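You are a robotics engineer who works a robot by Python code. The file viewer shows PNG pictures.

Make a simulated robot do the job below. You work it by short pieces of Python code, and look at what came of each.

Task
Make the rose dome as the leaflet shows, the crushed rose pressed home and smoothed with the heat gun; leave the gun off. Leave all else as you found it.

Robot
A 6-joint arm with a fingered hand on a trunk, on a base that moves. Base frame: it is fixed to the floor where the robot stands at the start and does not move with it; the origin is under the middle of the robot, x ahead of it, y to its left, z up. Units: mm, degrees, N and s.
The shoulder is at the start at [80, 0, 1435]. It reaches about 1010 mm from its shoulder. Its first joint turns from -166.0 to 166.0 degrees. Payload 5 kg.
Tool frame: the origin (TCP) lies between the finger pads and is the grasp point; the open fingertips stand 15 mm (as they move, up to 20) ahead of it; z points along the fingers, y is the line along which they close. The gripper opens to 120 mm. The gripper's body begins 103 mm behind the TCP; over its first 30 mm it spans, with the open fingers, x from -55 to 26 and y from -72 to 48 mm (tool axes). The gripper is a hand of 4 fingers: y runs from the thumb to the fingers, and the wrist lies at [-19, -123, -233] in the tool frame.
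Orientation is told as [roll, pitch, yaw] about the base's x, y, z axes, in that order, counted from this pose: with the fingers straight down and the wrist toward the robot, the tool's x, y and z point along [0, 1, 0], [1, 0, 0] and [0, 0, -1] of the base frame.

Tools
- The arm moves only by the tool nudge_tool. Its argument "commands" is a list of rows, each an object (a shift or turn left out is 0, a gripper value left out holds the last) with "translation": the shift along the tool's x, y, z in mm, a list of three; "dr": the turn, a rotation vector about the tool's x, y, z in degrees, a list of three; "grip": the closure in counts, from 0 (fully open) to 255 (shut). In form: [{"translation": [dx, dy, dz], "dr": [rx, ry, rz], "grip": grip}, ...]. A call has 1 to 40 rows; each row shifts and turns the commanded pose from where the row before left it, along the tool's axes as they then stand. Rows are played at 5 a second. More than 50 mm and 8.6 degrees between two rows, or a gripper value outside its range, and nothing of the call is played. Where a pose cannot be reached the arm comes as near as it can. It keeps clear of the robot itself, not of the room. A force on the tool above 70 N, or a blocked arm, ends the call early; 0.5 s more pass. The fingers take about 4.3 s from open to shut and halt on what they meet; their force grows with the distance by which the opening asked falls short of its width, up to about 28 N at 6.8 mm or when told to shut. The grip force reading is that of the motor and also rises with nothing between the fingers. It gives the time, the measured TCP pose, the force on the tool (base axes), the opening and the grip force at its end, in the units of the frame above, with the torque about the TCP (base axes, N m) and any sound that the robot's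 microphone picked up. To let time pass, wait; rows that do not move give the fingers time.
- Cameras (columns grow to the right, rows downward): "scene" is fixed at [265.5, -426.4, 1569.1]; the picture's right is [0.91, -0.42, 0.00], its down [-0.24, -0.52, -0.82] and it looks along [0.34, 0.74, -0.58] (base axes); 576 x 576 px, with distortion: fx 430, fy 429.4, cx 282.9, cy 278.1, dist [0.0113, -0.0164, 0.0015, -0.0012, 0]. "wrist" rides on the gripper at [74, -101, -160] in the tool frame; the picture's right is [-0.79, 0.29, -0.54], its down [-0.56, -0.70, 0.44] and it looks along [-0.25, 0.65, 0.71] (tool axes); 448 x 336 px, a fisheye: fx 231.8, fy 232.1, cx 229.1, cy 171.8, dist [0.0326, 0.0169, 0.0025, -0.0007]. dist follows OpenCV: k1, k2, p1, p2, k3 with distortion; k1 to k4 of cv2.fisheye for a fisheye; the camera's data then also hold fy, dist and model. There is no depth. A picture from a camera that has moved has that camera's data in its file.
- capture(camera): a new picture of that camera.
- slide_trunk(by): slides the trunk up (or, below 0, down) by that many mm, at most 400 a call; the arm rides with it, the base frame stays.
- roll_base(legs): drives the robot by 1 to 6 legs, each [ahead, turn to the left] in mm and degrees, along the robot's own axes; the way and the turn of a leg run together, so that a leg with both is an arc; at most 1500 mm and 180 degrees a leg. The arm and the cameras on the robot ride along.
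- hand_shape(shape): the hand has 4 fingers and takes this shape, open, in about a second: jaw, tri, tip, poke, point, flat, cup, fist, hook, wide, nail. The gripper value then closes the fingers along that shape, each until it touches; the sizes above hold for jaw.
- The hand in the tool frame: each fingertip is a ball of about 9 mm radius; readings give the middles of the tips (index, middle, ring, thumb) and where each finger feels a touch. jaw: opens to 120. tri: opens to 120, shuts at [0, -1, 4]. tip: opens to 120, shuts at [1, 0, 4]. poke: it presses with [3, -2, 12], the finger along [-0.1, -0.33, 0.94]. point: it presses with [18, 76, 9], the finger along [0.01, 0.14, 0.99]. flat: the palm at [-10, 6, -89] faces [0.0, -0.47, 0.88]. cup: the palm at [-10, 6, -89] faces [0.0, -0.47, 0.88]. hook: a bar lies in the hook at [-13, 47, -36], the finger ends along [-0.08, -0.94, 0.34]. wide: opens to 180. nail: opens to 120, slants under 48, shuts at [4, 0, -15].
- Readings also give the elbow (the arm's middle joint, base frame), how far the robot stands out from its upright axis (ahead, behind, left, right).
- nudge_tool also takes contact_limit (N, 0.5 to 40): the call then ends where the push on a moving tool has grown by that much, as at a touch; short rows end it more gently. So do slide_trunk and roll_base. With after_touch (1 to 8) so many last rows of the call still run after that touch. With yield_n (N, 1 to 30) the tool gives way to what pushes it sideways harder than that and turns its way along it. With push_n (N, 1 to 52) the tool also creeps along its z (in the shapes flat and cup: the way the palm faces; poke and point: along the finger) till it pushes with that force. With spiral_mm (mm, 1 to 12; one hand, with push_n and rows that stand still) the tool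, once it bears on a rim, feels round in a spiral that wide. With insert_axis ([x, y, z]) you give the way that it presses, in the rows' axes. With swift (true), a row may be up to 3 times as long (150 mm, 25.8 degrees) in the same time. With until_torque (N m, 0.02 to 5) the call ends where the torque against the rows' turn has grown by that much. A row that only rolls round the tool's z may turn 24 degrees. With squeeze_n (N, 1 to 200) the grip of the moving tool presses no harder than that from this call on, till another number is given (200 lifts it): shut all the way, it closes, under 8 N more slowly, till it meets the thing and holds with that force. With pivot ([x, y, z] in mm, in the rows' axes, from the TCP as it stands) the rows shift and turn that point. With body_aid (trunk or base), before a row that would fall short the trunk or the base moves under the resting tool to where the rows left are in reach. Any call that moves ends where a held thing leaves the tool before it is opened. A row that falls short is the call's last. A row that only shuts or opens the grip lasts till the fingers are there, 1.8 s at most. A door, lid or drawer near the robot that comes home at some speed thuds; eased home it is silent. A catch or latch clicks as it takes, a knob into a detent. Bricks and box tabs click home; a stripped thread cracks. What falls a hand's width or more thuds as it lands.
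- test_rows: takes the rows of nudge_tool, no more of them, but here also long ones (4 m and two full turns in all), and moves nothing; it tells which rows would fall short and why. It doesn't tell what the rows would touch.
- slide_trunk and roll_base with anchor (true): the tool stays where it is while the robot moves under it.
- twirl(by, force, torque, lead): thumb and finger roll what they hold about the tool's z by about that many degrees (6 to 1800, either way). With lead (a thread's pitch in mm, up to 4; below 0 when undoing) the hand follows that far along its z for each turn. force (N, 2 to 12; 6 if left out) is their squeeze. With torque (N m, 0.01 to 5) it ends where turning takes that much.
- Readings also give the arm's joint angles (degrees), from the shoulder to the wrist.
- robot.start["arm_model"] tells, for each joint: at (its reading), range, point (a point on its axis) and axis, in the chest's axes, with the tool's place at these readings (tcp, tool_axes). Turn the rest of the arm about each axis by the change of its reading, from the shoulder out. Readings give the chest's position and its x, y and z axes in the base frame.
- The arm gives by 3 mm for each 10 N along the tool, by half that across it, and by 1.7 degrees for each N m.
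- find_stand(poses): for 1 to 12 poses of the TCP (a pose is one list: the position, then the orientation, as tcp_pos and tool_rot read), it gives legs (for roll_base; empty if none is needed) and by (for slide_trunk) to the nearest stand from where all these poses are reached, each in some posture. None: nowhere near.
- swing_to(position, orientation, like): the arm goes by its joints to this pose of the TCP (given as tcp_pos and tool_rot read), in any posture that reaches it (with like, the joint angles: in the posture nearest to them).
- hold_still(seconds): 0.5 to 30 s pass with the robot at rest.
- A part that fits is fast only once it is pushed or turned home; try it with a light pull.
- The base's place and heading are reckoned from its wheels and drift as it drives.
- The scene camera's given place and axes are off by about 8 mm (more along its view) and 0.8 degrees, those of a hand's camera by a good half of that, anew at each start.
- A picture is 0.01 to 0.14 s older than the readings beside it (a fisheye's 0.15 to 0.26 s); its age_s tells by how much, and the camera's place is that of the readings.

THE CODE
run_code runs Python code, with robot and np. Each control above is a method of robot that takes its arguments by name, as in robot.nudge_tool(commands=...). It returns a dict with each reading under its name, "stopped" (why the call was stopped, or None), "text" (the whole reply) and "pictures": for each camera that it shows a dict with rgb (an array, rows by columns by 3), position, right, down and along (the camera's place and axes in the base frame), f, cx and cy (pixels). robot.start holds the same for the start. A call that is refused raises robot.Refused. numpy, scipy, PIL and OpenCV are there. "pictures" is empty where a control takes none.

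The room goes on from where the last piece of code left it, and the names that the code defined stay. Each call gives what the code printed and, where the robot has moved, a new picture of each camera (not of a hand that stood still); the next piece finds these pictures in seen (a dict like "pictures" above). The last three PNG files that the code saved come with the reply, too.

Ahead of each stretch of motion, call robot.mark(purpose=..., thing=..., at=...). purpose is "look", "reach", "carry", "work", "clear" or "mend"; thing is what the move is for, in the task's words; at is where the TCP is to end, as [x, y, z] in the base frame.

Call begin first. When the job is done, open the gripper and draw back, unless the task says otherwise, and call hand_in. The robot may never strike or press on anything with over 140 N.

Request:
begin()

```text
The code runs in /workdir/runs/start0.
time_s: 0.0
tcp_pos: [111.0, 566.5, 965.9]
tool_rot: [0.0, 0.0, 0.0]
force: [-0.2, 0.5, 0.4]
wrist_torque: [-0.02, -0.03, 0.0]
finger_gap: 119.8
grip_force: 0.0
shape: jaw
fingertips: [[7.8, 68.1, 3.6], [-14.0, 69.4, 4.9], [-35.5, 69.7, -0.2], [0.5, -68.6, 2.4]]
joint angles: [-99.5, 28.5, 0.0, 85.4, -40.7, -114.5, 82.2]
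elbow: [40.9, 226.1, 1096.4]
trunk travel left (down, up): [-714.0, 126.0]
robot x, y, heading: [3.2, 0.8, -0.2]
stands out: [296.0, 296.0, 658.0, 338.0]
chest position: [0.7, 0.1, 1434.8]
chest axes: [[1.0, 0.0, 0.0], [0.0, 1.0, -0.0002], [0.0, 0.0002, 1.0]]
at 0 s; pictures: scene, wrist
```

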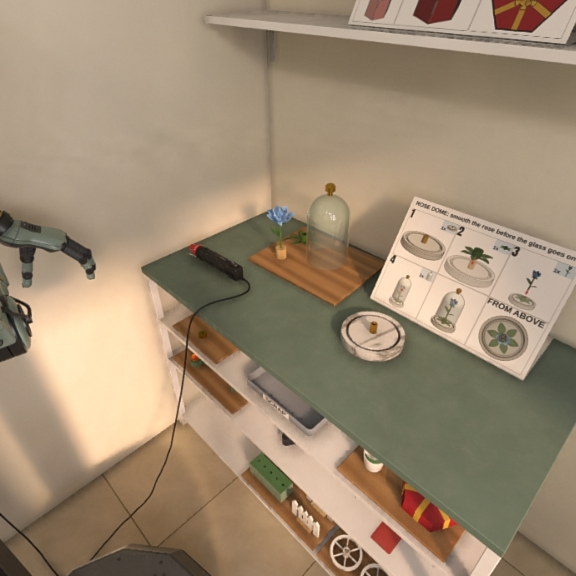

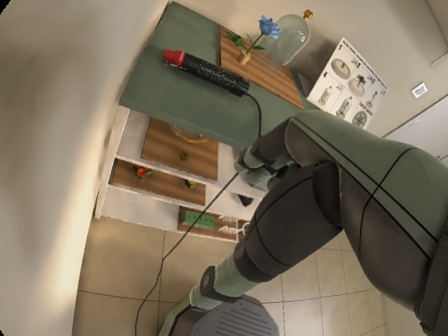

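```python
from PIL import Image
import cv2, json
print(robot.start.keys())
print(robot.start['arm_model'])
P=robot.start['pictures']
for k in P:
    print(k,{a:b for a,b in P[k].items() if a!='rgb'})
def crop(img,box,s,name):
    im=Image.fromarray(img).crop(box)
    im=im.resize((int(im.width*s),int(im.height*s)),Image.LANCZOS); im.save(name)
crop(P['scene']['rgb'],(360,185,576,390),5,'a.png')
crop(P['scene']['rgb'],(170,165,400,375),5,'b.png')
crop(P['wrist']['rgb'],(140,0,400,150),4,'c.png')
```

```text
dict_keys(['stopped', 'text', 'time_s', 'tcp_pos', 'tool_rot', 'force', 'wrist_torque', 'finger_gap', 'grip_force', 'shape', 'fingertips', 'joint angles', 'elbow', 'trunk travel left (down, up)', 'robot x, y, heading', 'stands out', 'chest position', 'chest axes', 'pictures', 'arm_model'])
{'at': [-99.54, 28.52, 0.0, 85.39, -40.68, -114.51, 82.25], 'range': [[-164.0, 164.0], [-66.0, 124.0], [0.0, 0.0], [2.0, 147.0], [-164.0, 164.0], [-115.0, 115.0], [-172.0, 172.0]], 'point': [[80.0, -0.3, 105.1], [80.0, -0.3, 0.1], [70.3, 57.3, -107.2], [42.1, 225.0, -339.1], [23.1, 338.6, -330.4], [-11.9, 546.9, -236.7], [30.2, 546.9, -292.6]], 'axis': [[0.0, 0.0002, -1.0], [0.9862, 0.1657, 0.0], [0.0, 0.0, 0.0], [0.9862, 0.1657, 0.0], [-0.1515, 0.9014, 0.4055], [0.7917, -0.1351, 0.5959], [0.6014, 0.0002, -0.799]], 'slides': [False, False, False, False, False, False, False], 'tcp': [110.9, 566.4, -469.7], 'tool_axes': [[0.0, 1.0, 0.0002], [1.0, 0.0, -0.0005], [-0.0005, 0.0002, -1.0]]}
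scene {'position': array([ 265.5, -426.4, 1569.1]), 'right': array([ 0.9094, -0.4159,  0.    ]), 'down': array([-0.2401, -0.5249, -0.8166]), 'along': array([ 0.3396,  0.7426, -0.5772]), 'f': 430.0, 'cx': 282.9, 'cy': 278.1, 'fy': 429.4, 'dist': array([ 0.0113, -0.0164,  0.0015, -0.0012,  0.    ]), 'model': 'radial', 'age_s': 0.084}
wrist {'position': array([  10.6,  639.7, 1126.2]), 'right': array([ 0.2894, -0.7887,  0.5424]), 'down': array([-0.6997, -0.5611, -0.4424]), 'along': array([ 0.6532, -0.2514, -0.7142]), 'f': 231.8, 'cx': 229.1, 'cy': 171.8, 'fy': 232.1, 'dist': array([ 0.0326,  0.0169,  0.0025, -0.0007]), 'model': 'fisheye', 'age_s': 0.172}
at 0 s; pictures: a.png, b.png, c.png
```

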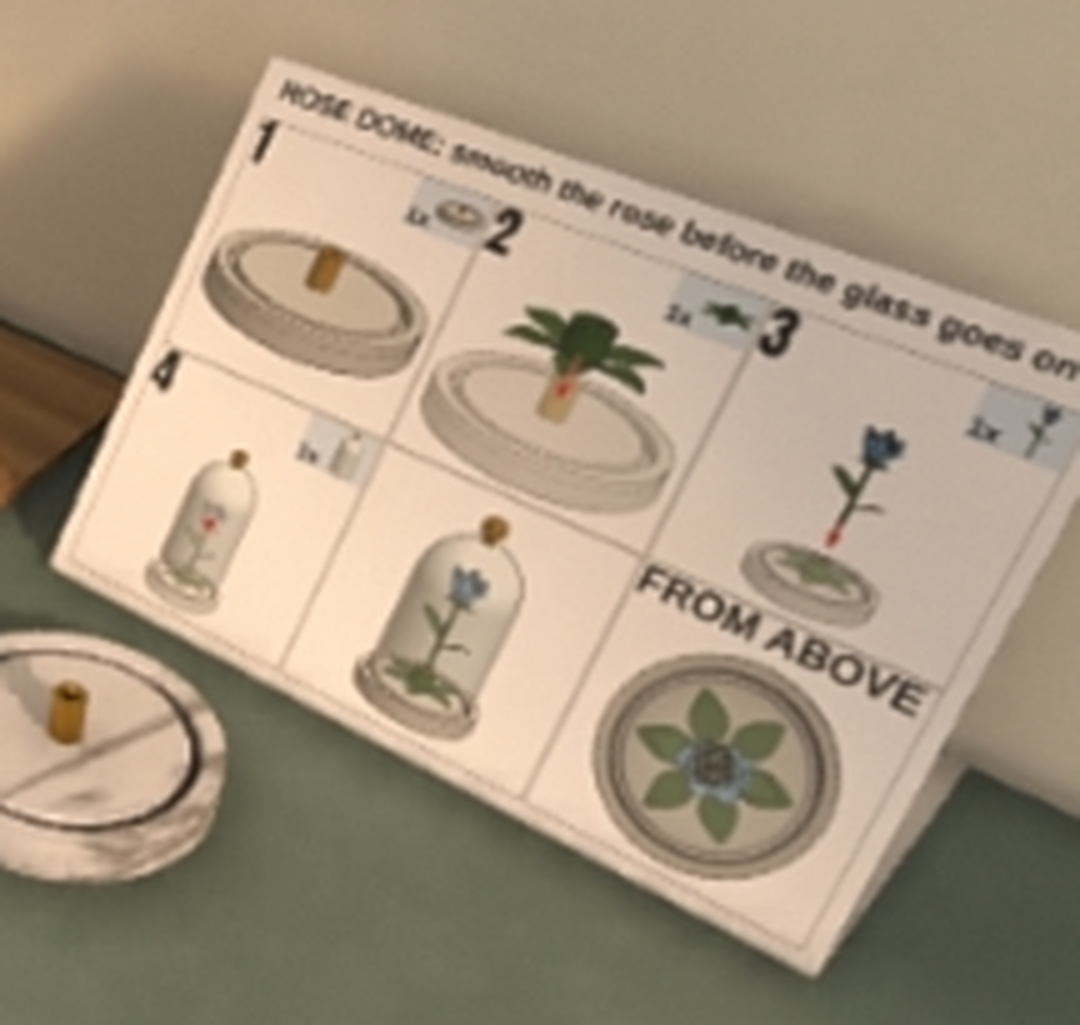

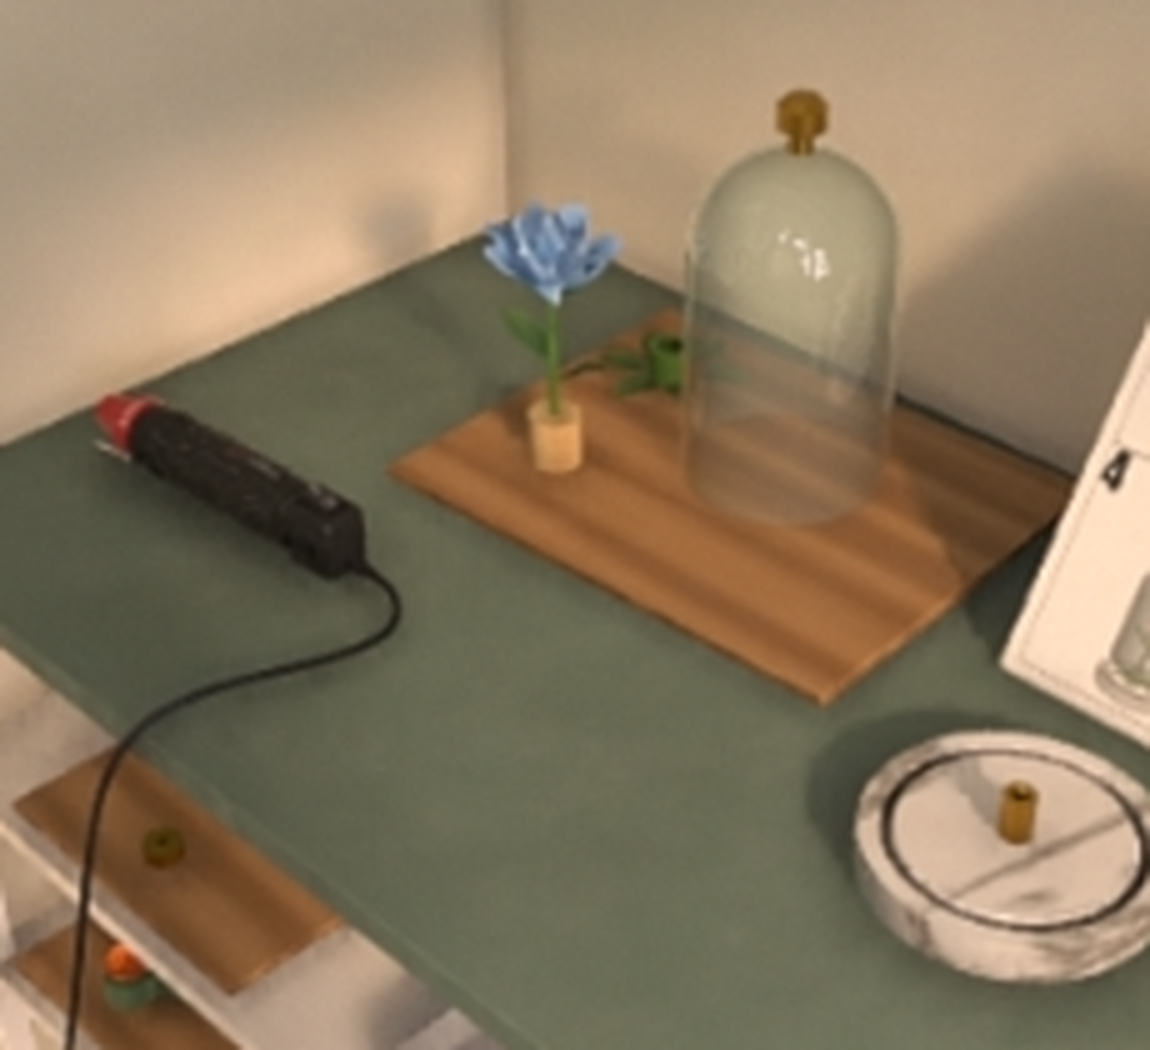

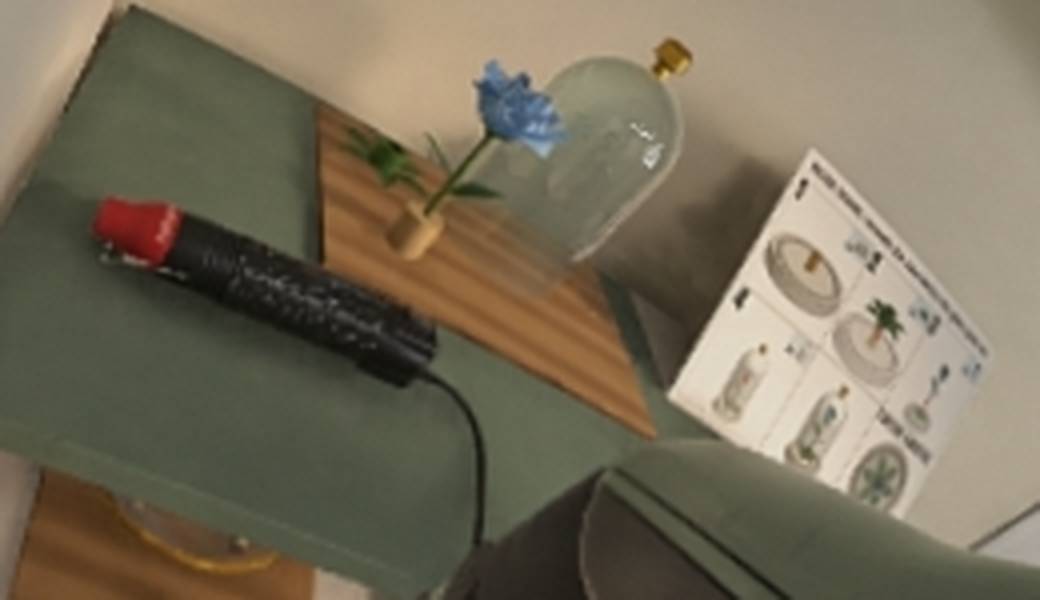

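```python
from scipy.spatial.transform import Rotation as Rot
np.set_printoptions(precision=1,suppress=True)
def KD(c): return np.array([[c['f'],0,c['cx']],[0,c.get('fy',c['f']),c['cy']],[0,0,1.]]),np.array(c['dist'],float)
def Rc(c): return np.array([c['right'],c['down'],c['along']]).T
def ray(c,u,v):
    K,D=KD(c); p=np.array([[[u,v]]],float)
    n=cv2.fisheye.undistortPoints(p,K,D) if c['model']=='fisheye' else cv2.undistortPoints(p,K,D)
    d=Rc(c)@np.array([n[0,0,0],n[0,0,1],1]); return np.array(c['position'],float),d/np.linalg.norm(d)
def proj(c,X):
    X=np.atleast_2d(np.array(X,float)); K,D=KD(c); Y=(X-c['position'])@Rc(c)
    if c['model']=='fisheye': p,_=cv2.fisheye.projectPoints(Y[:,None,:],np.zeros(3),np.zeros(3),K,D)
    else: p,_=cv2.projectPoints(Y[:,None,:],np.zeros(3),np.zeros(3),K,D)
    return p[:,0,:].squeeze()
def onz(c,u,v,z):
    o,d=ray(c,u,v); return o+d*(z-o[2])/d[2]
def tri(*obs):
    A=np.zeros((3,3));b=np.zeros(3);rs=[ray(*o) for o in obs]
    for o,d in rs:
        M=np.eye(3)-np.outer(d,d);A+=M;b+=M@o
    X=np.linalg.solve(A,b)
    return X,[round(float(np.linalg.norm(np.cross(X-o,d))),1) for o,d in rs]
def grab(cam,n=6):
    ims=[]
    for i in range(n):
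        c=robot.capture(camera=cam)['pictures'][cam]; ims.append(c['rgb'].astype(float))
    c=dict(c); c['rgb']=np.clip(np.mean(ims,0)+.5,0,255).astype(np.uint8); return c
from PIL import ImageDraw
def zoom(c,box,s,name,pts=None,gain=1.0,step=10,gamma=1.0):
    a=c['rgb'].astype(float)
    a=np.clip(255*(a*gain/255).clip(0,1)**gamma,0,255).astype(np.uint8)
    im=Image.fromarray(a).crop(box); im=im.resize((int(im.width*s),int(im.height*s)),Image.BICUBIC)
    d=ImageDraw.Draw(im)
    for u in range((box[0]//step+1)*step,box[2],step):
        x=(u-box[0]+.5)*s; d.line([x,0,x,8],fill='yellow'); d.text((x-8,9),str(u),fill='yellow')
    for v in range((box[1]//step+1)*step,box[3],step):
        y=(v-box[1]+.5)*s; d.line([0,y,8,y],fill='yellow'); d.text((10,y-5),str(v),fill='yellow')
    if pts is not None:
        for u,v in np.atleast_2d(pts):
            x=(u-box[0]+.5)*s;y=(v-box[1]+.5)*s; d.ellipse([x-2,y-2,x+2,y+2],fill='magenta')
    im.save(name)
def zp(box,s,x,y): return (box[0]+x/s-.5, box[1]+y/s-.5)
S0=grab('scene');W0=grab('wrist')
sb=lambda x,y:(S0,)+zp((170,165),5,x,y)
sa=lambda x,y:(S0,)+zp((360,185),5,x,y)
wc=lambda x,y:(W0,)+zp((140,0),4,x,y)
for n,a,b in [('knob',sb(802,113),wc(675,55)),('holder top',sb(555,412),wc(427,212)),('rose neck',sb(553,300),wc(490,135)),('tray FR',sb(825,700),wc(655,437)),('tray BL',sb(668,310),wc(317,103)),('leaf hub top',sb(667,345),wc(387,150)),('gun tip',sb(103,410),wc(98,220)),('gun cord',sb(362,568),wc(425,372)),('leaflet TL',sa(274,57),wc(812,148)),('leaflet BL',sa(50,562),wc(667,395))]:
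    print(n,*tri(a,b))
print('table FL',*tri((S0,141,268),(W0,119,104)))
zoom(S0,(180,230,260,300),13,'a.png',gamma=.6)
zoom(W0,(155,40,260,110),11,'b.png',gamma=.6)
zoom(S0,(255,195,325,270),14,'c.png',gamma=.8)
```

```text
knob [ 872.   571.9 1057.5] [11.4, 11.4]
holder top [744.7 644.  847.4] [12.4, 12.4]
rose neck [744.9 644.  929.6] [10.9, 10.9]
tray FR [778.8 358.3 810.8] [11.1, 11.1]
tray BL [903.4 794.6 808.5] [14.9, 14.9]
leaf hub top [858.6 710.  831. ] [16.7, 16.7]
gun tip [487.2 798.3 826. ] [15.1, 15.1]
gun cord [585.5 576.  816.6] [11.9, 11.9]
leaflet TL [1029.5  395.2 1073.3] [11.5, 11.5]
leaflet BL [885.9 345.4 810.4] [12.4, 12.4]
table FL [316.4 785.7 793.2] [19.1, 19.1]
at 0 s; pictures: a.png, b.png, c.png
```

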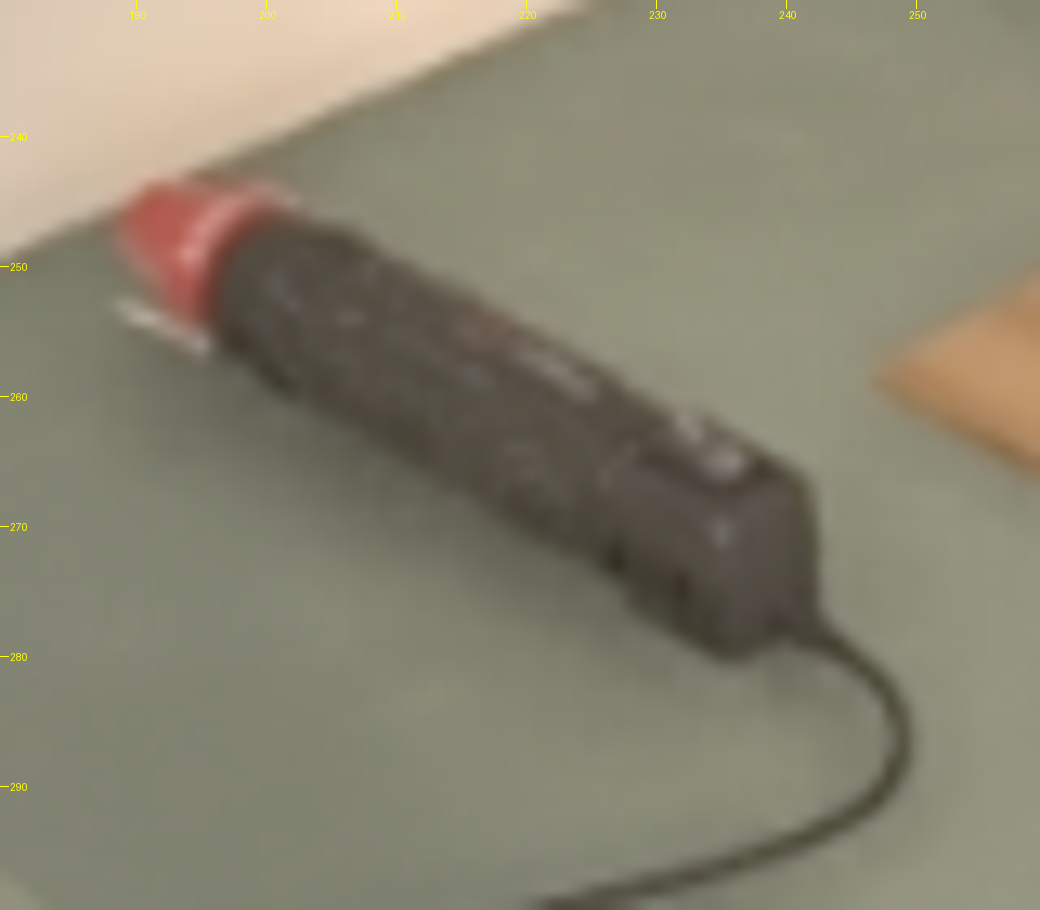

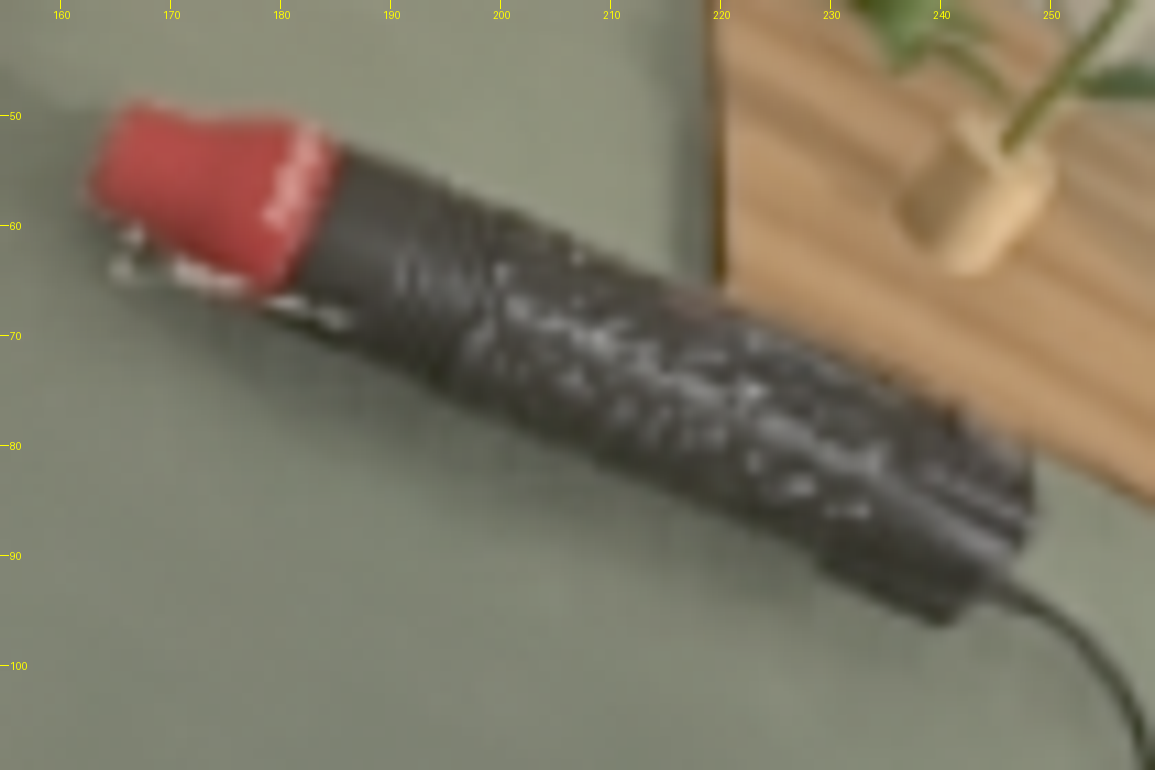

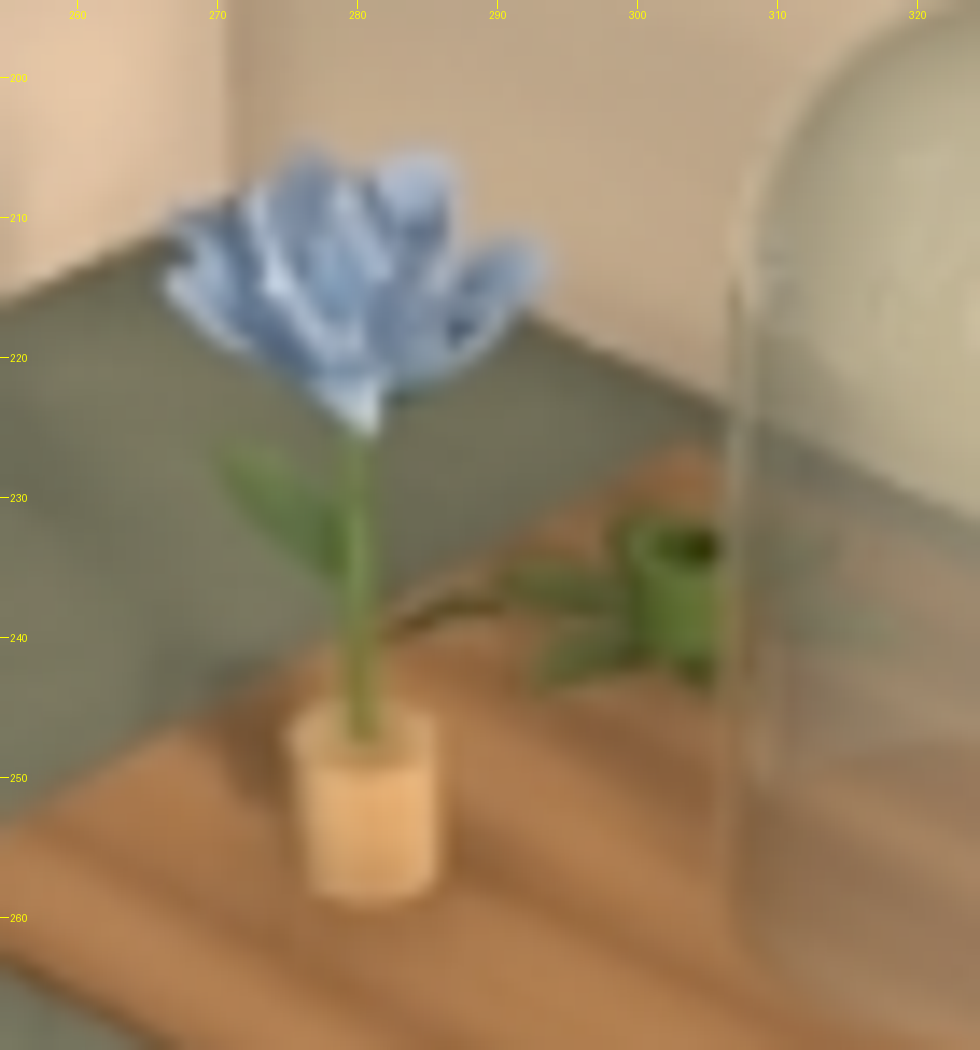

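```python
for z in (790,805):
  print(z)
  for n,p in [('FL',(141,268)),('FR',(503,557)),('BL',(272,209)),('Bk',(575,347)),('base bottom c',(373,341)),('leaflet BR',(523,380)),('leaflet BL',(370,297)),('dome c',(327,259)),('holder',(281,256)),('leaf',(303,240))]:
    print(' ',n,onz(S0,*p,z))
print('floor',[onz(S0,*p,0) for p in [(178,424),(90,560),(5,540),(145,545)]])
print('W',[onz(W0,*p,800) for p in [(119,104),(173,2),(240,146)]])
r=robot.start
R0=np.array([[0,1,0],[1,0,0],[0,0,-1.]]).T
def Rt(rpy): return Rot.from_euler('xyz',rpy,degrees=True).as_matrix()@R0
def rpy(R): return Rot.from_matrix(R@R0.T).as_euler('xyz',degrees=True)
tips=np.array(r['tcp_pos'])+np.array(r['fingertips'])@Rt(r['tool_rot']).T
print(proj(S0,tips),proj(W0,tips))
zoom(S0,(0,200,130,380),6,'a.png',proj(S0,tips),gamma=.7)
zoom(W0,(0,0,448,336),2.5,'b.png',proj(W0,tips),gamma=.7,step=50)
zoom(S0,(0,0,576,576),2,'c.png',gamma=.8,step=50)
```

```text
790
  FL [329.5 819.2 790. ]
  FR [ 723.2 -293.   790. ]
  BL [ 886.4 1037.7  790. ]
  Bk [1277.7  -12.2  790. ]
  base bottom c [819.1 220.8 790. ]
  leaflet BR [1064.9  -35.6  790. ]
  leaflet BL [917.8 380.9 790. ]
  dome c [904.5 615.5 790. ]
  holder [772.  696.7 790. ]
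  leaf [888.3 761.8 790. ]
805
  FL [328.3 795.2 805. ]
  FR [ 714.3 -295.6  805. ]
  BL [ 874.4 1009.5  805. ]
  Bk [1258.2  -20.2  805. ]
  base bottom c [808.4 208.3 805. ]
  leaflet BR [1049.5  -43.1  805. ]
  leaflet BL [905.2 365.4 805. ]
  dome c [892.2 595.4 805. ]
  holder [762.3 675.1 805. ]
  leaf [876.3 738.9 805. ]
floor [array([334.2, 797.8,   0. ]), array([-49.6, 400.6,   0. ]), array([-307.4,  584.7,    0. ]), array([122.3, 372.2,   0. ])]
W [array([287.7, 770.2, 800. ]), array([818.3, 964.9, 800. ]), array([390.8, 524.4, 800. ])]
[[ 82.3 274.6]
 [ 83.6 279.5]
 [ 83.9 282.5]
 [ 19.9 289.7]] [[240.  163.5]
 [255.2 174.8]
 [272.7 183.4]
 [199.6 295. ]]
at 0 s; pictures: a.png, b.png, c.png
```

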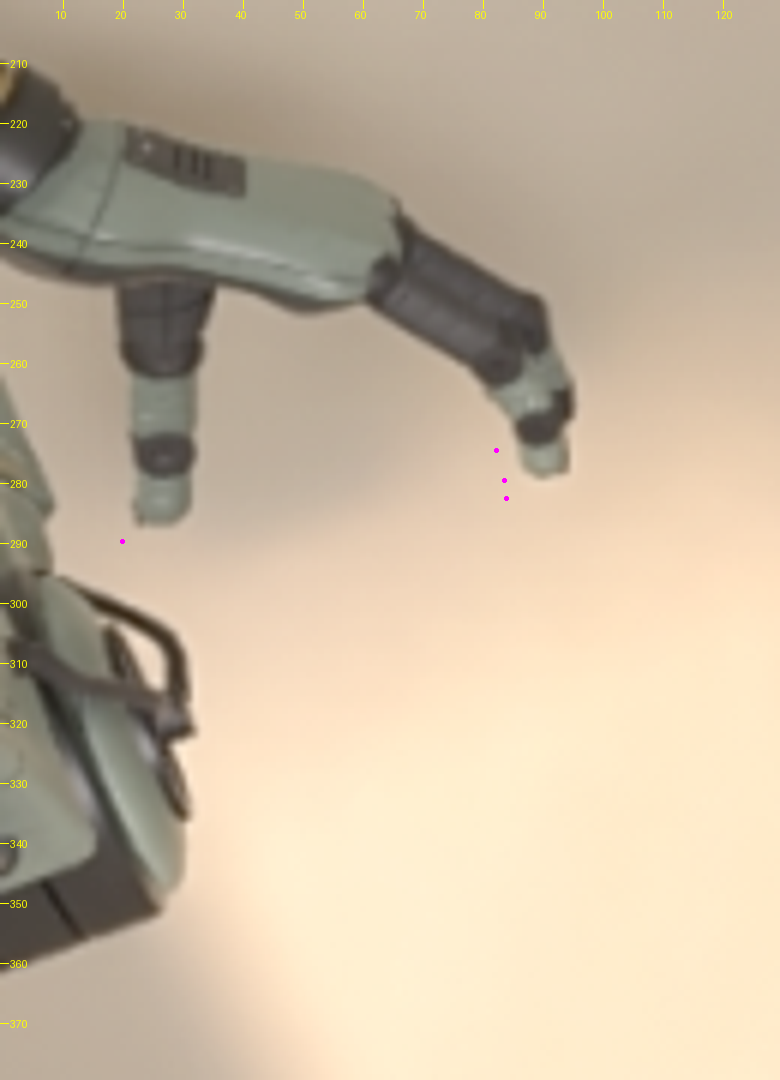

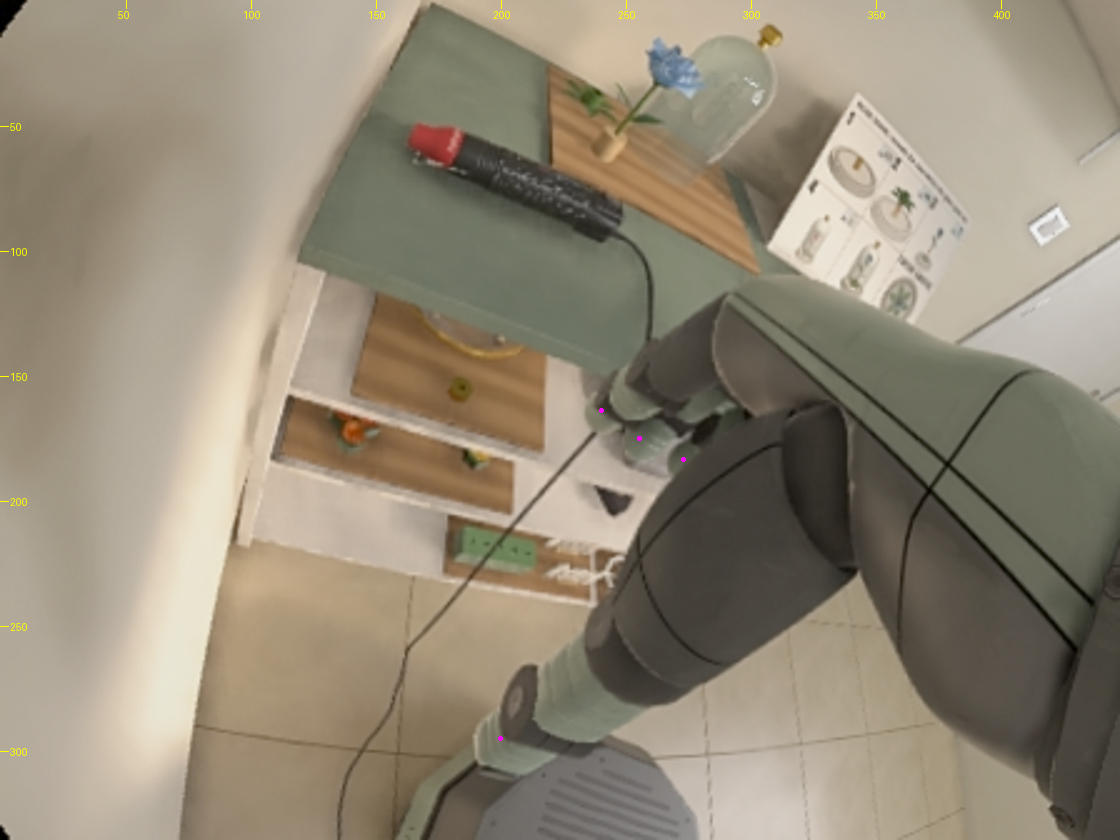

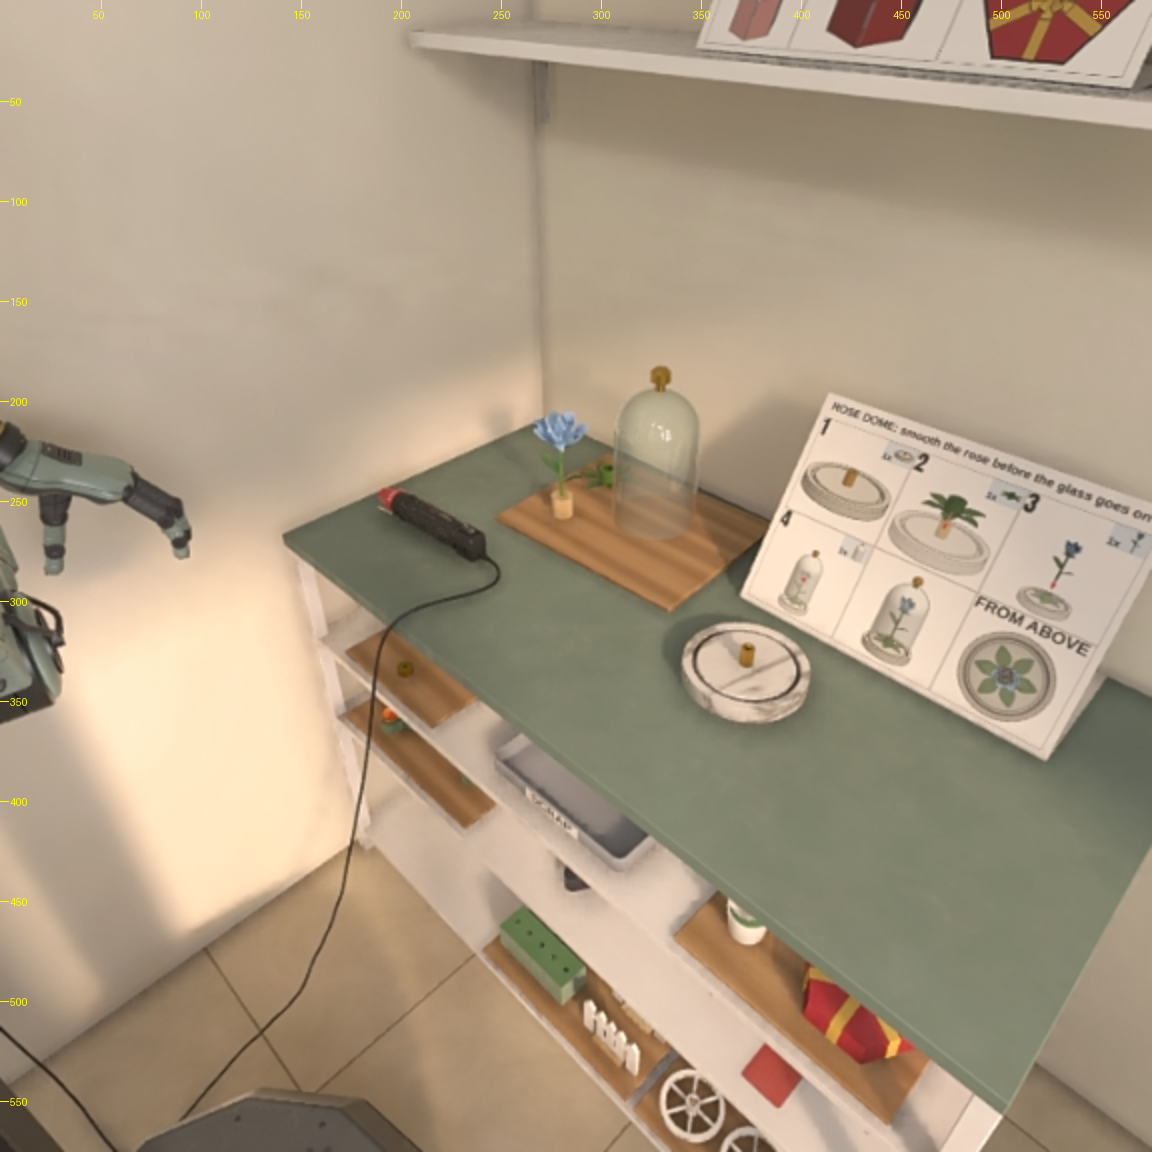

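```python
from scipy.optimize import least_squares
# bundle adjustment: views, observations
V={'S':dict(c=S0,kind='s'),'W0':dict(c=W0,kind='w',stand=0)}
OBS=[]  # (view,name,u,v,sigma)
FIX=[]  # (view,X,stand,u,v,sigma)
for n,a,b in [('knob',sb(802,113),wc(675,55)),('holder_top',sb(555,412),wc(427,212)),('trayFR',sb(825,700),wc(655,437)),('trayBL',sb(668,310),wc(317,103)),('guncord',sb(362,568),wc(425,372)),('lfTL',sa(274,57),wc(812,148)),('lfBL',sa(50,562),wc(667,395))]:
    OBS+= [('S',n,a[1],a[2],.7),('W0',n,b[1],b[2],.7)]
OBS+=[('S','tabFL',141.3,268,.7),('W0','tabFL',120,99.5,1.5)]
FIX+=[('S',tips[3],0,26.5,282.8,1),('S',tips[2],0,90,275.3,1)]
FIX+=[('W0',tips[0],0,240.5,164.5,1.5),('W0',tips[1],0,256.5,176,2),('W0',tips[2],0,273.5,184,2)]
CAL=dict(s=np.zeros(6),w=np.zeros(6),b={0:np.zeros(3)}); PT={}; STANDS={0:np.zeros(2)}
EXTRA=[]
def standT(k,b):
    R=Rot.from_euler('z',b[2],degrees=True).as_matrix(); o=np.r_[STANDS[k],0]
    return R,o-R@o+np.r_[b[:2],0]
def corr(c,kind,stand=None,cal=None):
    cal=cal or CAL; d=cal[kind]; R=Rc(c); p=np.array(c['position'])+R@d[:3]; R=R@Rot.from_rotvec(d[3:],degrees=True).as_matrix()
    if kind=='w' and stand is not None:
        A,t=standT(stand,cal['b'][stand]); p=A@p+t; R=A@R
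    o=dict(c); o.update(position=p,right=R[:,0],down=R[:,1],along=R[:,2]); return o
def cv(name,cal=None): v=V[name]; return corr(v['c'],v['kind'],v.get('stand'),cal)
def bundle(ref=0,verbose=True):
    names=sorted({o[1] for o in OBS if sum(p[1]==o[1] for p in OBS)>1})
    st=[k for k in STANDS if k!=ref]
    for k in STANDS: CAL['b'].setdefault(k,np.zeros(3))
    x0=np.r_[CAL['s'],CAL['w'],np.zeros(3*len(st))]
    for n in names: x0=np.r_[x0,tri(*[(cv(o[0]),o[2],o[3]) for o in OBS if o[1]==n])[0]]
    def un(x):
        cal=dict(s=x[:6],w=x[6:12],b={ref:np.zeros(3)})
        for i,k in enumerate(st): cal['b'][k]=x[12+3*i:15+3*i]
        return cal,dict(zip(names,x[12+3*len(st):].reshape(-1,3)))
    def f(x):
        cal,pt=un(x); cs={k:cv(k,cal) for k in V}
        r=list(x[:6]/[6,6,10,.6,.6,.6])+list(x[6:12]/[3,3,5,.35,.35,.35])
        for k in st: r+=list(cal['b'][k]/[6,6,.6])
        for v,n,u,w,s in OBS:
            if n in pt: r+=list((proj(cs[v],pt[n])-[u,w])/s)
        for v,X,k,u,w,s in FIX:
            A,t=standT(k,cal['b'][k]); r+=list((proj(cs[v],A@X+t)-[u,w])/s)
        for e in EXTRA: r+=list(np.atleast_1d(e(pt,cs)))
        return np.array(r)
    s=least_squares(f,x0,loss='soft_l1',f_scale=2); cal,pt=un(s.x); CAL.update(cal); PT.update(pt)
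    if verbose:
        print('cal',{k:(np.round(v,2).tolist() if k!='b' else {a:np.round(b,2).tolist() for a,b in v.items()}) for k,v in CAL.items()},'cost',round(s.cost,1))
        C=np.sqrt(np.diag(np.linalg.pinv(s.jac.T@s.jac)))[12+3*len(st):].reshape(-1,3)
        for n,c in zip(names,C): print(n,pt[n],'+-',c,[(o[0],round(float(np.linalg.norm(proj(cv(o[0]),pt[n])-o[2:4])),1)) for o in OBS if o[1]==n])
bundle()
S=cv('S');W=cv('W0')
zt=PT['lfBL'][2]
FL=onz(S,141.3,268,zt);FR=onz(S,503,555,zt);BL=onz(S,272,209,zt);print(FL,FR,BL)
th=np.degrees(np.arctan2(*(FL-FR)[[1,0]]))-90;print(th)
A_=np.array([np.cos(np.radians(th)),np.sin(np.radians(th)),0]);B_=np.array([-A_[1],A_[0],0])
ab=lambda X:np.array([X@A_,X@B_,X[2]])
print(ab(FL),ab(FR),ab(BL),ab(onz(S,575,347,zt)))
def onplane(c,u,v,n,d):
    o,r=ray(c,u,v); return o+r*(d-o@n)/(r@n)
for b in (600,640,660): print('shelf front-left',ab(onplane(S,206,19,B_,b)))
print('cord floor',[onz(W,*p,0) for p in [(162,259),(155,282),(140,305),(135,334)]],[onz(S,*p,0) for p in [(150,495),(120,523),(92,558)]])
print('cord edge',onz(S,197,311,zt))
for k in PT: print(k,ab(PT[k]))
```

```text
cal {'s': [-1.72, 2.26, -0.09, -0.81, -0.56, 0.01], 'w': [-0.85, -0.51, -1.33, 0.11, -0.01, 0.09], 'b': {0: [0.0, 0.0, 0.0]}} cost 2.5
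guncord [572.5 573.3 812.3] +- [4.7 3.3 4. ] [('S', 0.3), ('W0', 0.3)]
holder_top [728.4 640.4 843.2] +- [6.4 4.2 4.7] [('S', 0.2), ('W0', 0.2)]
knob [ 854.6  570.3 1051.1] +- [7.2 4.5 4.4] [('S', 0.1), ('W0', 0.2)]
lfBL [872.9 344.7 805.5] +- [7.4 4.8 5.7] [('S', 0.1), ('W0', 0.1)]
lfTL [1013.3  395.8 1066.9] +- [8.9 5.3 5.2] [('S', 0.2), ('W0', 0.2)]
tabFL [308.2 782.7 791.7] +- [3.5 5.3 4.8] [('S', 0.3), ('W0', 0.7)]
trayBL [882.2 787.7 805. ] +- [8.9 6.1 6.1] [('S', 0.2), ('W0', 0.2)]
trayFR [766.6 357.2 805.6] +- [6.2 4.3 5.1] [('S', 0.2), ('W0', 0.3)]
[307.8 762.4 805.5] [ 700.  -299.9  805.5] [834.3 962.  805.5]
20.262622630812203
[552.8 608.6 805.5] [ 552.8 -523.7  805.5] [1115.9  613.5  805.5] [1136.1 -451.5  805.5]
shelf front-left [ 882.3  600.  1453.6]
shelf front-left [ 910.9  640.  1449.5]
shelf front-left [ 925.3  660.  1447.4]
cord floor [array([311. , 395.6,  -0. ]), array([192.3, 378.5,   0. ]), array([ 61.7, 397.1,   0. ]), array([-69.7, 362.9,   0. ])] [array([142.7, 513.4,  -0. ]), array([ 30.1, 457.3,   0. ]), array([-67.9, 381.2,  -0. ])]
cord edge [411.7 488.  805.5]
guncord [735.6 339.6 812.3]
holder_top [905.1 348.5 843.2]
knob [ 999.3  239.  1051.1]
lfBL [938.2  21.1 805.5]
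lfTL [1087.7   20.4 1066.9]
tabFL [560.2 627.6 791.7]
trayBL [1100.4  433.5  805. ]
trayFR [842.9  69.6 805.6]
at 0 s; pictures: none, as the robot has not moved
```

```python
AM=robot.start['arm_model']; Q0=np.array(AM['at']); RNG=np.array(AM['range']); JI=[0,1,3,4,5,6]
def fk(q):
    R=np.eye(3);t=np.zeros(3);pts=[]
    for i in JI:
        p=np.array(AM['point'][i]);a=np.array(AM['axis'][i]);pts.append(R@p+t)
        Ri=Rot.from_rotvec(a/np.linalg.norm(a)*np.radians(q[i]-Q0[i])).as_matrix()
        t=t+R@(p-Ri@p);R=R@Ri
    return R@np.array(AM['tcp'])+t,R@np.array(AM['tool_axes']).T,np.array(pts)
def Rz(a): return Rot.from_euler('z',a,degrees=True).as_matrix()
def ik(p,R,chest,head,q0=None):
    H=Rz(head);pc=H.T@(np.array(p)-chest);Rr=H.T@R
    w=pc+Rr@np.array([-19,-123,-233]);az=-np.degrees(np.arctan2(w[1],w[0]-80))
    seeds=[q0] if q0 is not None else [[az,30,0,70,a,-70,b] for a in(-60,0,60) for b in(-90,0,90)]
    best=None
    for s in seeds:
        def f(x):
            q=np.zeros(7);q[JI]=x;a,b,_=fk(q);return np.r_[a-pc,200*Rot.from_matrix(b.T@Rr).as_rotvec()]
        o=least_squares(f,np.clip(np.array(s,float)[JI],RNG[JI,0]+.1,RNG[JI,1]-.1),bounds=(RNG[JI,0],RNG[JI,1]))
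        if best is None or o.cost<best.cost: best=o
        if o.cost<.01:break
    q=np.zeros(7);q[JI]=best.x;pts=fk(q)[2]@H.T+chest
    return q,round(float(np.sqrt(2*best.cost)),1),pts[2],pts[4]
xy=lambda a,b,z:a*A_+b*B_+np.array([0,0,z])
def Rside(psi,tilt=0):
    z=np.array([np.cos(np.radians(tilt)),0,-np.sin(np.radians(tilt))]);y=np.array([0,-1.,0]);return Rz(psi)@np.array([np.cross(y,z),y,z]).T
# cord: match S points against W polyline
wl=np.array([(238,172),(200,215),(162,259),(155,282),(140,305),(135,334)],float)
wl=np.vstack([np.linspace(wl[i],wl[i+1],30) for i in range(len(wl)-1)])
for p in [(186,360),(178,410),(170,447),(150,495),(120,523),(92,558)]:
    c=min((tri((S,*p),(W,*w)) for w in wl),key=lambda t:t[1][0]);print(p,ab(c[0]),c[1])
for z in (200,300,400): print(z,[onz(S,*p,z) for p in [(68,572),(130,545),(180,549),(211,575)]],[onz(W,*p,z) for p in [(243,295),(262,303),(277,327)]])
poses={'ring':(xy(1035,370,822),Rt([0,0,45])),'ringup':(xy(1035,370,1000),Rt([0,0,45])),'ringput':(xy(805,-90,845),Rt([0,0,20])),
'rose':(xy(905,349,895),Rside(50)),'roseput':(xy(805,-90,905),Rside(30)),'gun':(xy(730,450,825),Rt([0,0,22])),'gunuse':(xy(740,-310,980),Rt([0,0,0])),
'knob':(xy(999,239,1051),Rt([0,-20,40])),'knobup':(xy(805,-90,1280),Rt([0,-20,20])),'knobS':(xy(999,239,1051),Rside(50)),'knobupS':(xy(805,-90,1280),Rside(30))}
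for st in [(225,20)]:
  for h in (1435,1335,1250):
    ch=xy(*st,h);print(st,h)
    for k,(p,R) in poses.items():
        q,e,el,wr=ik(p,R,ch,25);print('  ',k,q,e,ab(el),ab(wr))
```

```text
(186, 360) [500.1 325.3 646.6] [0.7, 0.7]
(178, 410) [445.9 332.3 462.2] [0.4, 0.4]
(170, 447) [394.8 342.1 310.1] [1.4, 1.4]
(150, 495) [289.8 338.  159.8] [0.3, 0.3]
(120, 523) [181.3 370.7  82.5] [0.7, 0.7]
(92, 558) [ 68.5 368.7  22.4] [0.2, 0.2]
200 [array([-90. , 268.1, 200. ]), array([ 78.5, 268.8, 200. ]), array([209. , 198.2, 200. ]), array([272. ,  97.6, 200. ])] [array([275.1,  19.8, 200. ]), array([ 275.8, -102.1,  200. ]), array([ 186.2, -235.8,  200. ])]
300 [array([-64.1, 217.3, 300. ]), array([ 92. , 217.9, 300. ]), array([213. , 152.4, 300. ]), array([271.4,  59.2, 300. ])] [array([246.5,  86.8, 300. ]), array([247.1, -22. , 300. ]), array([ 167.2, -141.2,  300. ])]
400 [array([-38.3, 166.5, 400. ]), array([105.6, 167. , 400. ]), array([216.9, 106.7, 400. ]), array([270.7,  20.8, 400. ])] [array([217.9, 153.8, 400. ]), array([218.4,  58.2, 400. ]), array([148.2, -46.6, 400. ])]
(225, 20) 1435
   ring [-19.1  54.4   0.   11.9  -0.1 -25.3  -0.4] 26.3 [ 627.9  169.3 1229.4] [ 898.3  288.9 1057.3]
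   ringup [-18.9  51.5   0.   48.5   0.7 -63.   -1.2] 0.0 [ 618.7  164.  1212.2] [ 931.5  300.9 1233. ]
   ringput [ 24.5   3.3   0.  101.1  12.4 -69.5 -20.2] 0.0 [ 363.1    5.5 1030.9] [ 682.  -108.9 1078. ]
   rose [ -38.2   20.1    0.    42.5 -111.   -55.4 -146. ] 0.0 [ 433.9  146.7 1066.2] [641.8 340.2 875.5]
   roseput [  12.6  -13.5    0.    85.  -132.1  -26.5 -134.7] 0.0 [ 247.6   34.4 1030.2] [554.6  -8.3 885.5]
   gun [-48.2  17.6   0.   78.7 -29.3 -73.3  53.9] 0.0 [ 401.3  154.1 1058.8] [ 607.7  426.8 1057.9]
   gunuse [ 49.6  14.7   0.  110.   14.5 -90.3 -20. ] 0.0 [ 404.5  -72.9 1051.1] [ 618.  -285.7 1213. ]
   knob [ -9.2  27.1   0.   93.2   5.4 -63.5  -5.6] 0.0 [ 517.9   79.4 1090.2] [ 821.9  154.8 1227.9]
   knobup [  29.2   32.9    0.   140.5   23.2 -115.    -2.8] 7.8 [ 535.4  -78.5 1114.1] [ 606.3 -111.  1447.2]
   knobS [-20.6  13.9   0.   79.7  95.5  32.7  -6.6] 0.0 [ 426.9   84.2 1049.1] [ 735.8  230.2 1031.6]
   knobupS [ 12.6  -5.    0.  144.7 -24.7 -52.4 105.7] 0.0 [ 307.8   26.  1026.1] [ 554.6   -8.2 1260.5]
(225, 20) 1335
   ring [-18.9  53.1   0.   32.2   0.9 -48.3  -1.4] 0.0 [ 624.1  166.3 1121.5] [ 931.5  300.9 1055. ]
   ringup [-18.9  55.2   0.   57.9   0.7 -76.2  -1. ] 0.0 [ 631.3  169.5 1134.9] [ 931.5  300.9 1233. ]
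   ringput [ 24.5   7.2   0.  113.8  11.6 -85.7 -16.6] 0.0 [389.1  -3.8 936.1] [ 682.  -108.9 1078. ]
   rose [-38.2  12.5   0.   72.1  85.5  50.4   7. ] 0.0 [396.7 112.1 946. ] [641.8 340.2 875.6]
   roseput [ 12.6 -17.6   0.  105.7  84.7  19.4   5.6] 0.0 [219.4  38.3 935.3] [554.6  -8.3 885.6]
   gun [-48.2  19.6   0.   92.7 -28.  -87.4  46.1] 0.0 [409.1 164.4 964.6] [ 607.7  426.8 1057.9]
   gunuse [  49.6   23.1    0.   117.2   15.1 -105.4  -16. ] 0.0 [ 443.3 -111.6  975.9] [ 618.  -285.7 1213. ]
   knob [ -9.2  34.2   0.   99.6   5.  -77.1  -4.3] 0.0 [ 558.    89.4 1020.2] [ 821.9  154.8 1227.9]
   knobup [  33.6   43.4    0.   139.    33.6 -115.     4.2] 41.8 [ 574.4 -122.4 1066. ] [ 595.5 -134.2 1407.2]
   knobS [-20.6  15.2   0.   94.7 -62.  -37.6 146.1] 0.0 [434.9  88.  952.3] [ 735.8  230.2 1031.5]
   knobupS [ 10.8   9.4   0.  147.  -25.6 -64.7 100.8] 26.2 [409.   15.3 939.8] [ 579.5   -3.  1235.8]
(225, 20) 1250
   ring [-18.9  51.6   0.   49.4   0.7 -64.1  -1.2] 0.0 [ 619.1  164.2 1027.8] [ 931.5  300.9 1055. ]
   ringup [-18.9  61.    0.   60.7   0.6 -84.8  -0.9] 0.0 [ 648.2  176.9 1086.9] [ 931.5  300.9 1233. ]
   ringput [ 24.5  13.7   0.  121.6  11.7 -99.7 -13.8] 0.0 [431.  -18.8 863.7] [ 682.  -108.9 1078. ]
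   rose [-38.2  11.5   0.   87.8 -82.3 -50.8 168. ] 0.0 [391.6 107.4 858.8] [641.8 340.2 875.5]
   roseput [ 12.6 -17.9   0.  120.2 -58.7 -22.8 146.6] 0.0 [217.6  38.6 850.7] [554.6  -8.3 885.5]
   gun [-48.2  24.1   0.  100.9 -28.3 -98.6  40.1] 0.0 [426.4 187.3 894.4] [ 607.7  426.8 1058. ]
   gunuse [  49.9   31.4    0.   120.9   16.9 -115.   -12.5] 8.0 [ 477.4 -147.4  922.6] [ 613.1 -284.2 1205.2]
   knob [ -9.2  42.3   0.  101.9   4.9 -87.3  -3.4] 0.0 [598.3  99.4 974.9] [ 821.9  154.8 1227.9]
   knobup [  37.8   55.1    0.   133.4   44.3 -115.    11.4] 61.6 [ 603.  -168.  1048.8] [ 593.  -161.7 1390.7]
   knobS [-20.6  19.3   0.  103.8 -49.5 -45.1 129.6] 0.0 [459.1  99.5 878.5] [ 735.8  230.2 1031.5]
   knobupS [  8.2  30.7   0.  147.  -28.2 -87.3  91.5] 39.1 [545.6  11.9 919.9] [ 597.7    8.6 1258. ]
at 0 s; pictures: none, as the robot has not moved
```

```python
LAST=robot.start
def cur(): return np.array(LAST['tcp_pos'],float),Rt(LAST['tool_rot'])
def row(p0,R0_,p1,R1): return dict(translation=(R0_.T@(p1-p0)).tolist(),dr=Rot.from_matrix(R0_.T@R1).as_rotvec(degrees=True).tolist())
def test_from(stand,head,h,seq):
    ch=xy(*stand,h);c0=np.array(LAST['chest position']);H=Rz(-head)
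    p,R=cur();rows=[]
    for p1,R1 in seq:
        p1=H@(p1-ch)+c0;R1=H@R1;rows.append(row(p,R,p1,R1));p,R=p1,R1
    return robot.test_rows(commands=rows)['text']
for h in (1435,1335):
  for psi in (-20,10,40,70,100):
    p,R=xy(805,-90,905),Rside(psi)
    q,e,el,wr=ik(p,R,xy(225,0,h),40)
    print(h,psi,q,e,ab(el),ab(wr));print('   ',test_from((225,0),40,h,[(xy(800,200,1000),Rt([0,0,40])),(xy(850,200,1000),Rside(psi)),(p,R)]))
```

```text
1435 -20 [   2.3   12.1    0.    56.6  -88.3  -94.4 -158.6] 0.0 [ 418.    63.8 1045.2] [706.7 154.3 885.5]
    would fall short: row 1, 2, 3 (row 1: joint 5 at its end (1 is at the shoulder); short by 713.0 mm and 0.0 degrees; another posture of the arm reaches the last pose; with body_aid the robot looks for a place from which the rows are in reach)
fingertips at the last pose, as now bent (base frame): [[459.0, -318.0, 912.0], [459.0, -319.0, 890.0], [456.0, -315.0, 868.0], [577.0, -248.0, 904.0]]
1435 10 [  11.    -7.     0.    79.2 -101.7  -57.8 -158.8] 0.0 [ 289.5   25.2 1026.3] [597.7  72.4 885.5]
    would fall short: row 1, 2, 3 (row 1: joint 5 at its end (1 is at the shoulder); short by 713.0 mm and 0.0 degrees; another posture of the arm reaches the last pose; with body_aid the robot looks for a place from which the rows are in reach)
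fingertips at the last pose, as now bent (base frame): [[486.0, -341.0, 912.0], [486.0, -343.0, 890.0], [482.0, -340.0, 868.0], [552.0, -222.0, 904.0]]
1435 40 [ 37.9 -13.    0.   84.6  -2.7  18.4  92.6] 0.0 [ 249.4   43.6 1029.7] [544.2 -53.  885.5]
    would fall short: row 1, 2, 3 (row 1: joint 5 at its end (1 is at the shoulder); short by 713.0 mm and 0.0 degrees; another posture of the arm reaches the last pose; with body_aid the robot looks for a place from which the rows are in reach)
fingertips at the last pose, as now bent (base frame): [[520.0, -348.0, 912.0], [521.0, -349.0, 890.0], [516.0, -349.0, 868.0], [518.0, -211.0, 904.0]]
1435 70 [ 59.3  -1.7   0.   73.8 103.4 -54.4 -22.2] 0.0 [ 320.6   10.2 1027. ] [ 560.7 -188.4  885.5]
    would fall short: row 1, 3 (row 1: joint 5 at its end (1 is at the shoulder); short by 713.0 mm and 0.0 degrees; another posture of the arm reaches the last pose; with body_aid the robot looks for a place from which the rows are in reach)
fingertips at the last pose, as now bent (base frame): [[554.0, -337.0, 912.0], [555.0, -338.0, 890.0], [551.0, -340.0, 868.0], [483.0, -220.0, 904.0]]
1435 100 [ 63.2  21.1   0.   42.9  91.7 -86.6 -26. ] 0.0 [ 433.1  -98.8 1069.2] [ 642.6 -297.3  885.5]
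    would fall short: row 1 (row 1: joint 5 at its end (1 is at the shoulder); short by 713.0 mm and 0.0 degrees; another posture of the arm reaches the last pose; with body_aid the robot looks for a place from which the rows are in reach)
fingertips at the last pose, as now bent (base frame): [[577.0, -311.0, 912.0], [578.0, -311.0, 890.0], [576.0, -315.0, 868.0], [457.0, -244.0, 904.0]]
1335 -20 [ 2.3  6.9  0.  81.2 90.1 94.7  1.9] 0.0 [383.8  53.1 935.6] [706.7 154.3 885.6]
    would fall short: row 1, 2, 3 (row 1: joint 5 at its end (1 is at the shoulder); short by 747.0 mm and 0.0 degrees; another posture of the arm reaches the last pose; with body_aid the robot looks for a place from which the rows are in reach)
fingertips at the last pose, as now bent (base frame): [[459.0, -318.0, 1012.0], [459.0, -319.0, 990.0], [456.0, -315.0, 968.0], [577.0, -248.0, 1004.0]]
1335 10 [ 11.  -10.9   0.  100.2  89.6  56.    0.8] 0.0 [262.1  21.  928. ] [597.7  72.4 885.6]
    would fall short: row 1, 3 (row 1: joint 5 at its end (1 is at the shoulder); short by 747.0 mm and 0.0 degrees; another posture of the arm reaches the last pose; with body_aid the robot looks for a place from which the rows are in reach)
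fingertips at the last pose, as now bent (base frame): [[486.0, -341.0, 1012.0], [486.0, -343.0, 990.0], [482.0, -340.0, 968.0], [552.0, -222.0, 1004.0]]
1335 40 [ 37.9 -17.    0.  105.3 -26.6   1.9 116.5] 0.0 [222.5  52.4 934.4] [544.2 -53.  885.5]
    would fall short: row 1, 3 (row 1: joint 5 at its end (1 is at the shoulder); short by 747.0 mm and 0.0 degrees; another posture of the arm reaches the last pose; with body_aid the robot looks for a place from which the rows are in reach)
fingertips at the last pose, as now bent (base frame): [[520.0, -348.0, 1012.0], [521.0, -349.0, 990.0], [516.0, -349.0, 968.0], [518.0, -211.0, 1004.0]]
1335 70 [ 59.3  -5.7   0.   95.4  90.2 -52.3  -0.4] 0.0 [298.9  28.1 926.1] [ 560.7 -188.3  885.6]
    would fall short: row 1 (row 1: joint 5 at its end (1 is at the shoulder); short by 747.0 mm and 0.0 degrees; another posture of the arm reaches the last pose; with body_aid the robot looks for a place from which the rows are in reach)
fingertips at the last pose, as now bent (base frame): [[554.0, -337.0, 1012.0], [555.0, -338.0, 990.0], [551.0, -340.0, 968.0], [483.0, -220.0, 1004.0]]
1335 100 [ 63.2  13.9   0.   71.9  90.3 -86.2  -4.2] 0.0 [398.6 -66.1 949.1] [ 642.6 -297.3  885.6]
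    would fall short: row 1 (row 1: joint 5 at its end (1 is at the shoulder); short by 747.0 mm and 0.0 degrees; another posture of the arm reaches the last pose; with body_aid the robot looks for a place from which the rows are in reach)
fingertips at the last pose, as now bent (base frame): [[577.0, -311.0, 1012.0], [578.0, -311.0, 990.0], [576.0, -315.0, 968.0], [457.0, -244.0, 1004.0]]
at 0 s; pictures: scene, wrist
```

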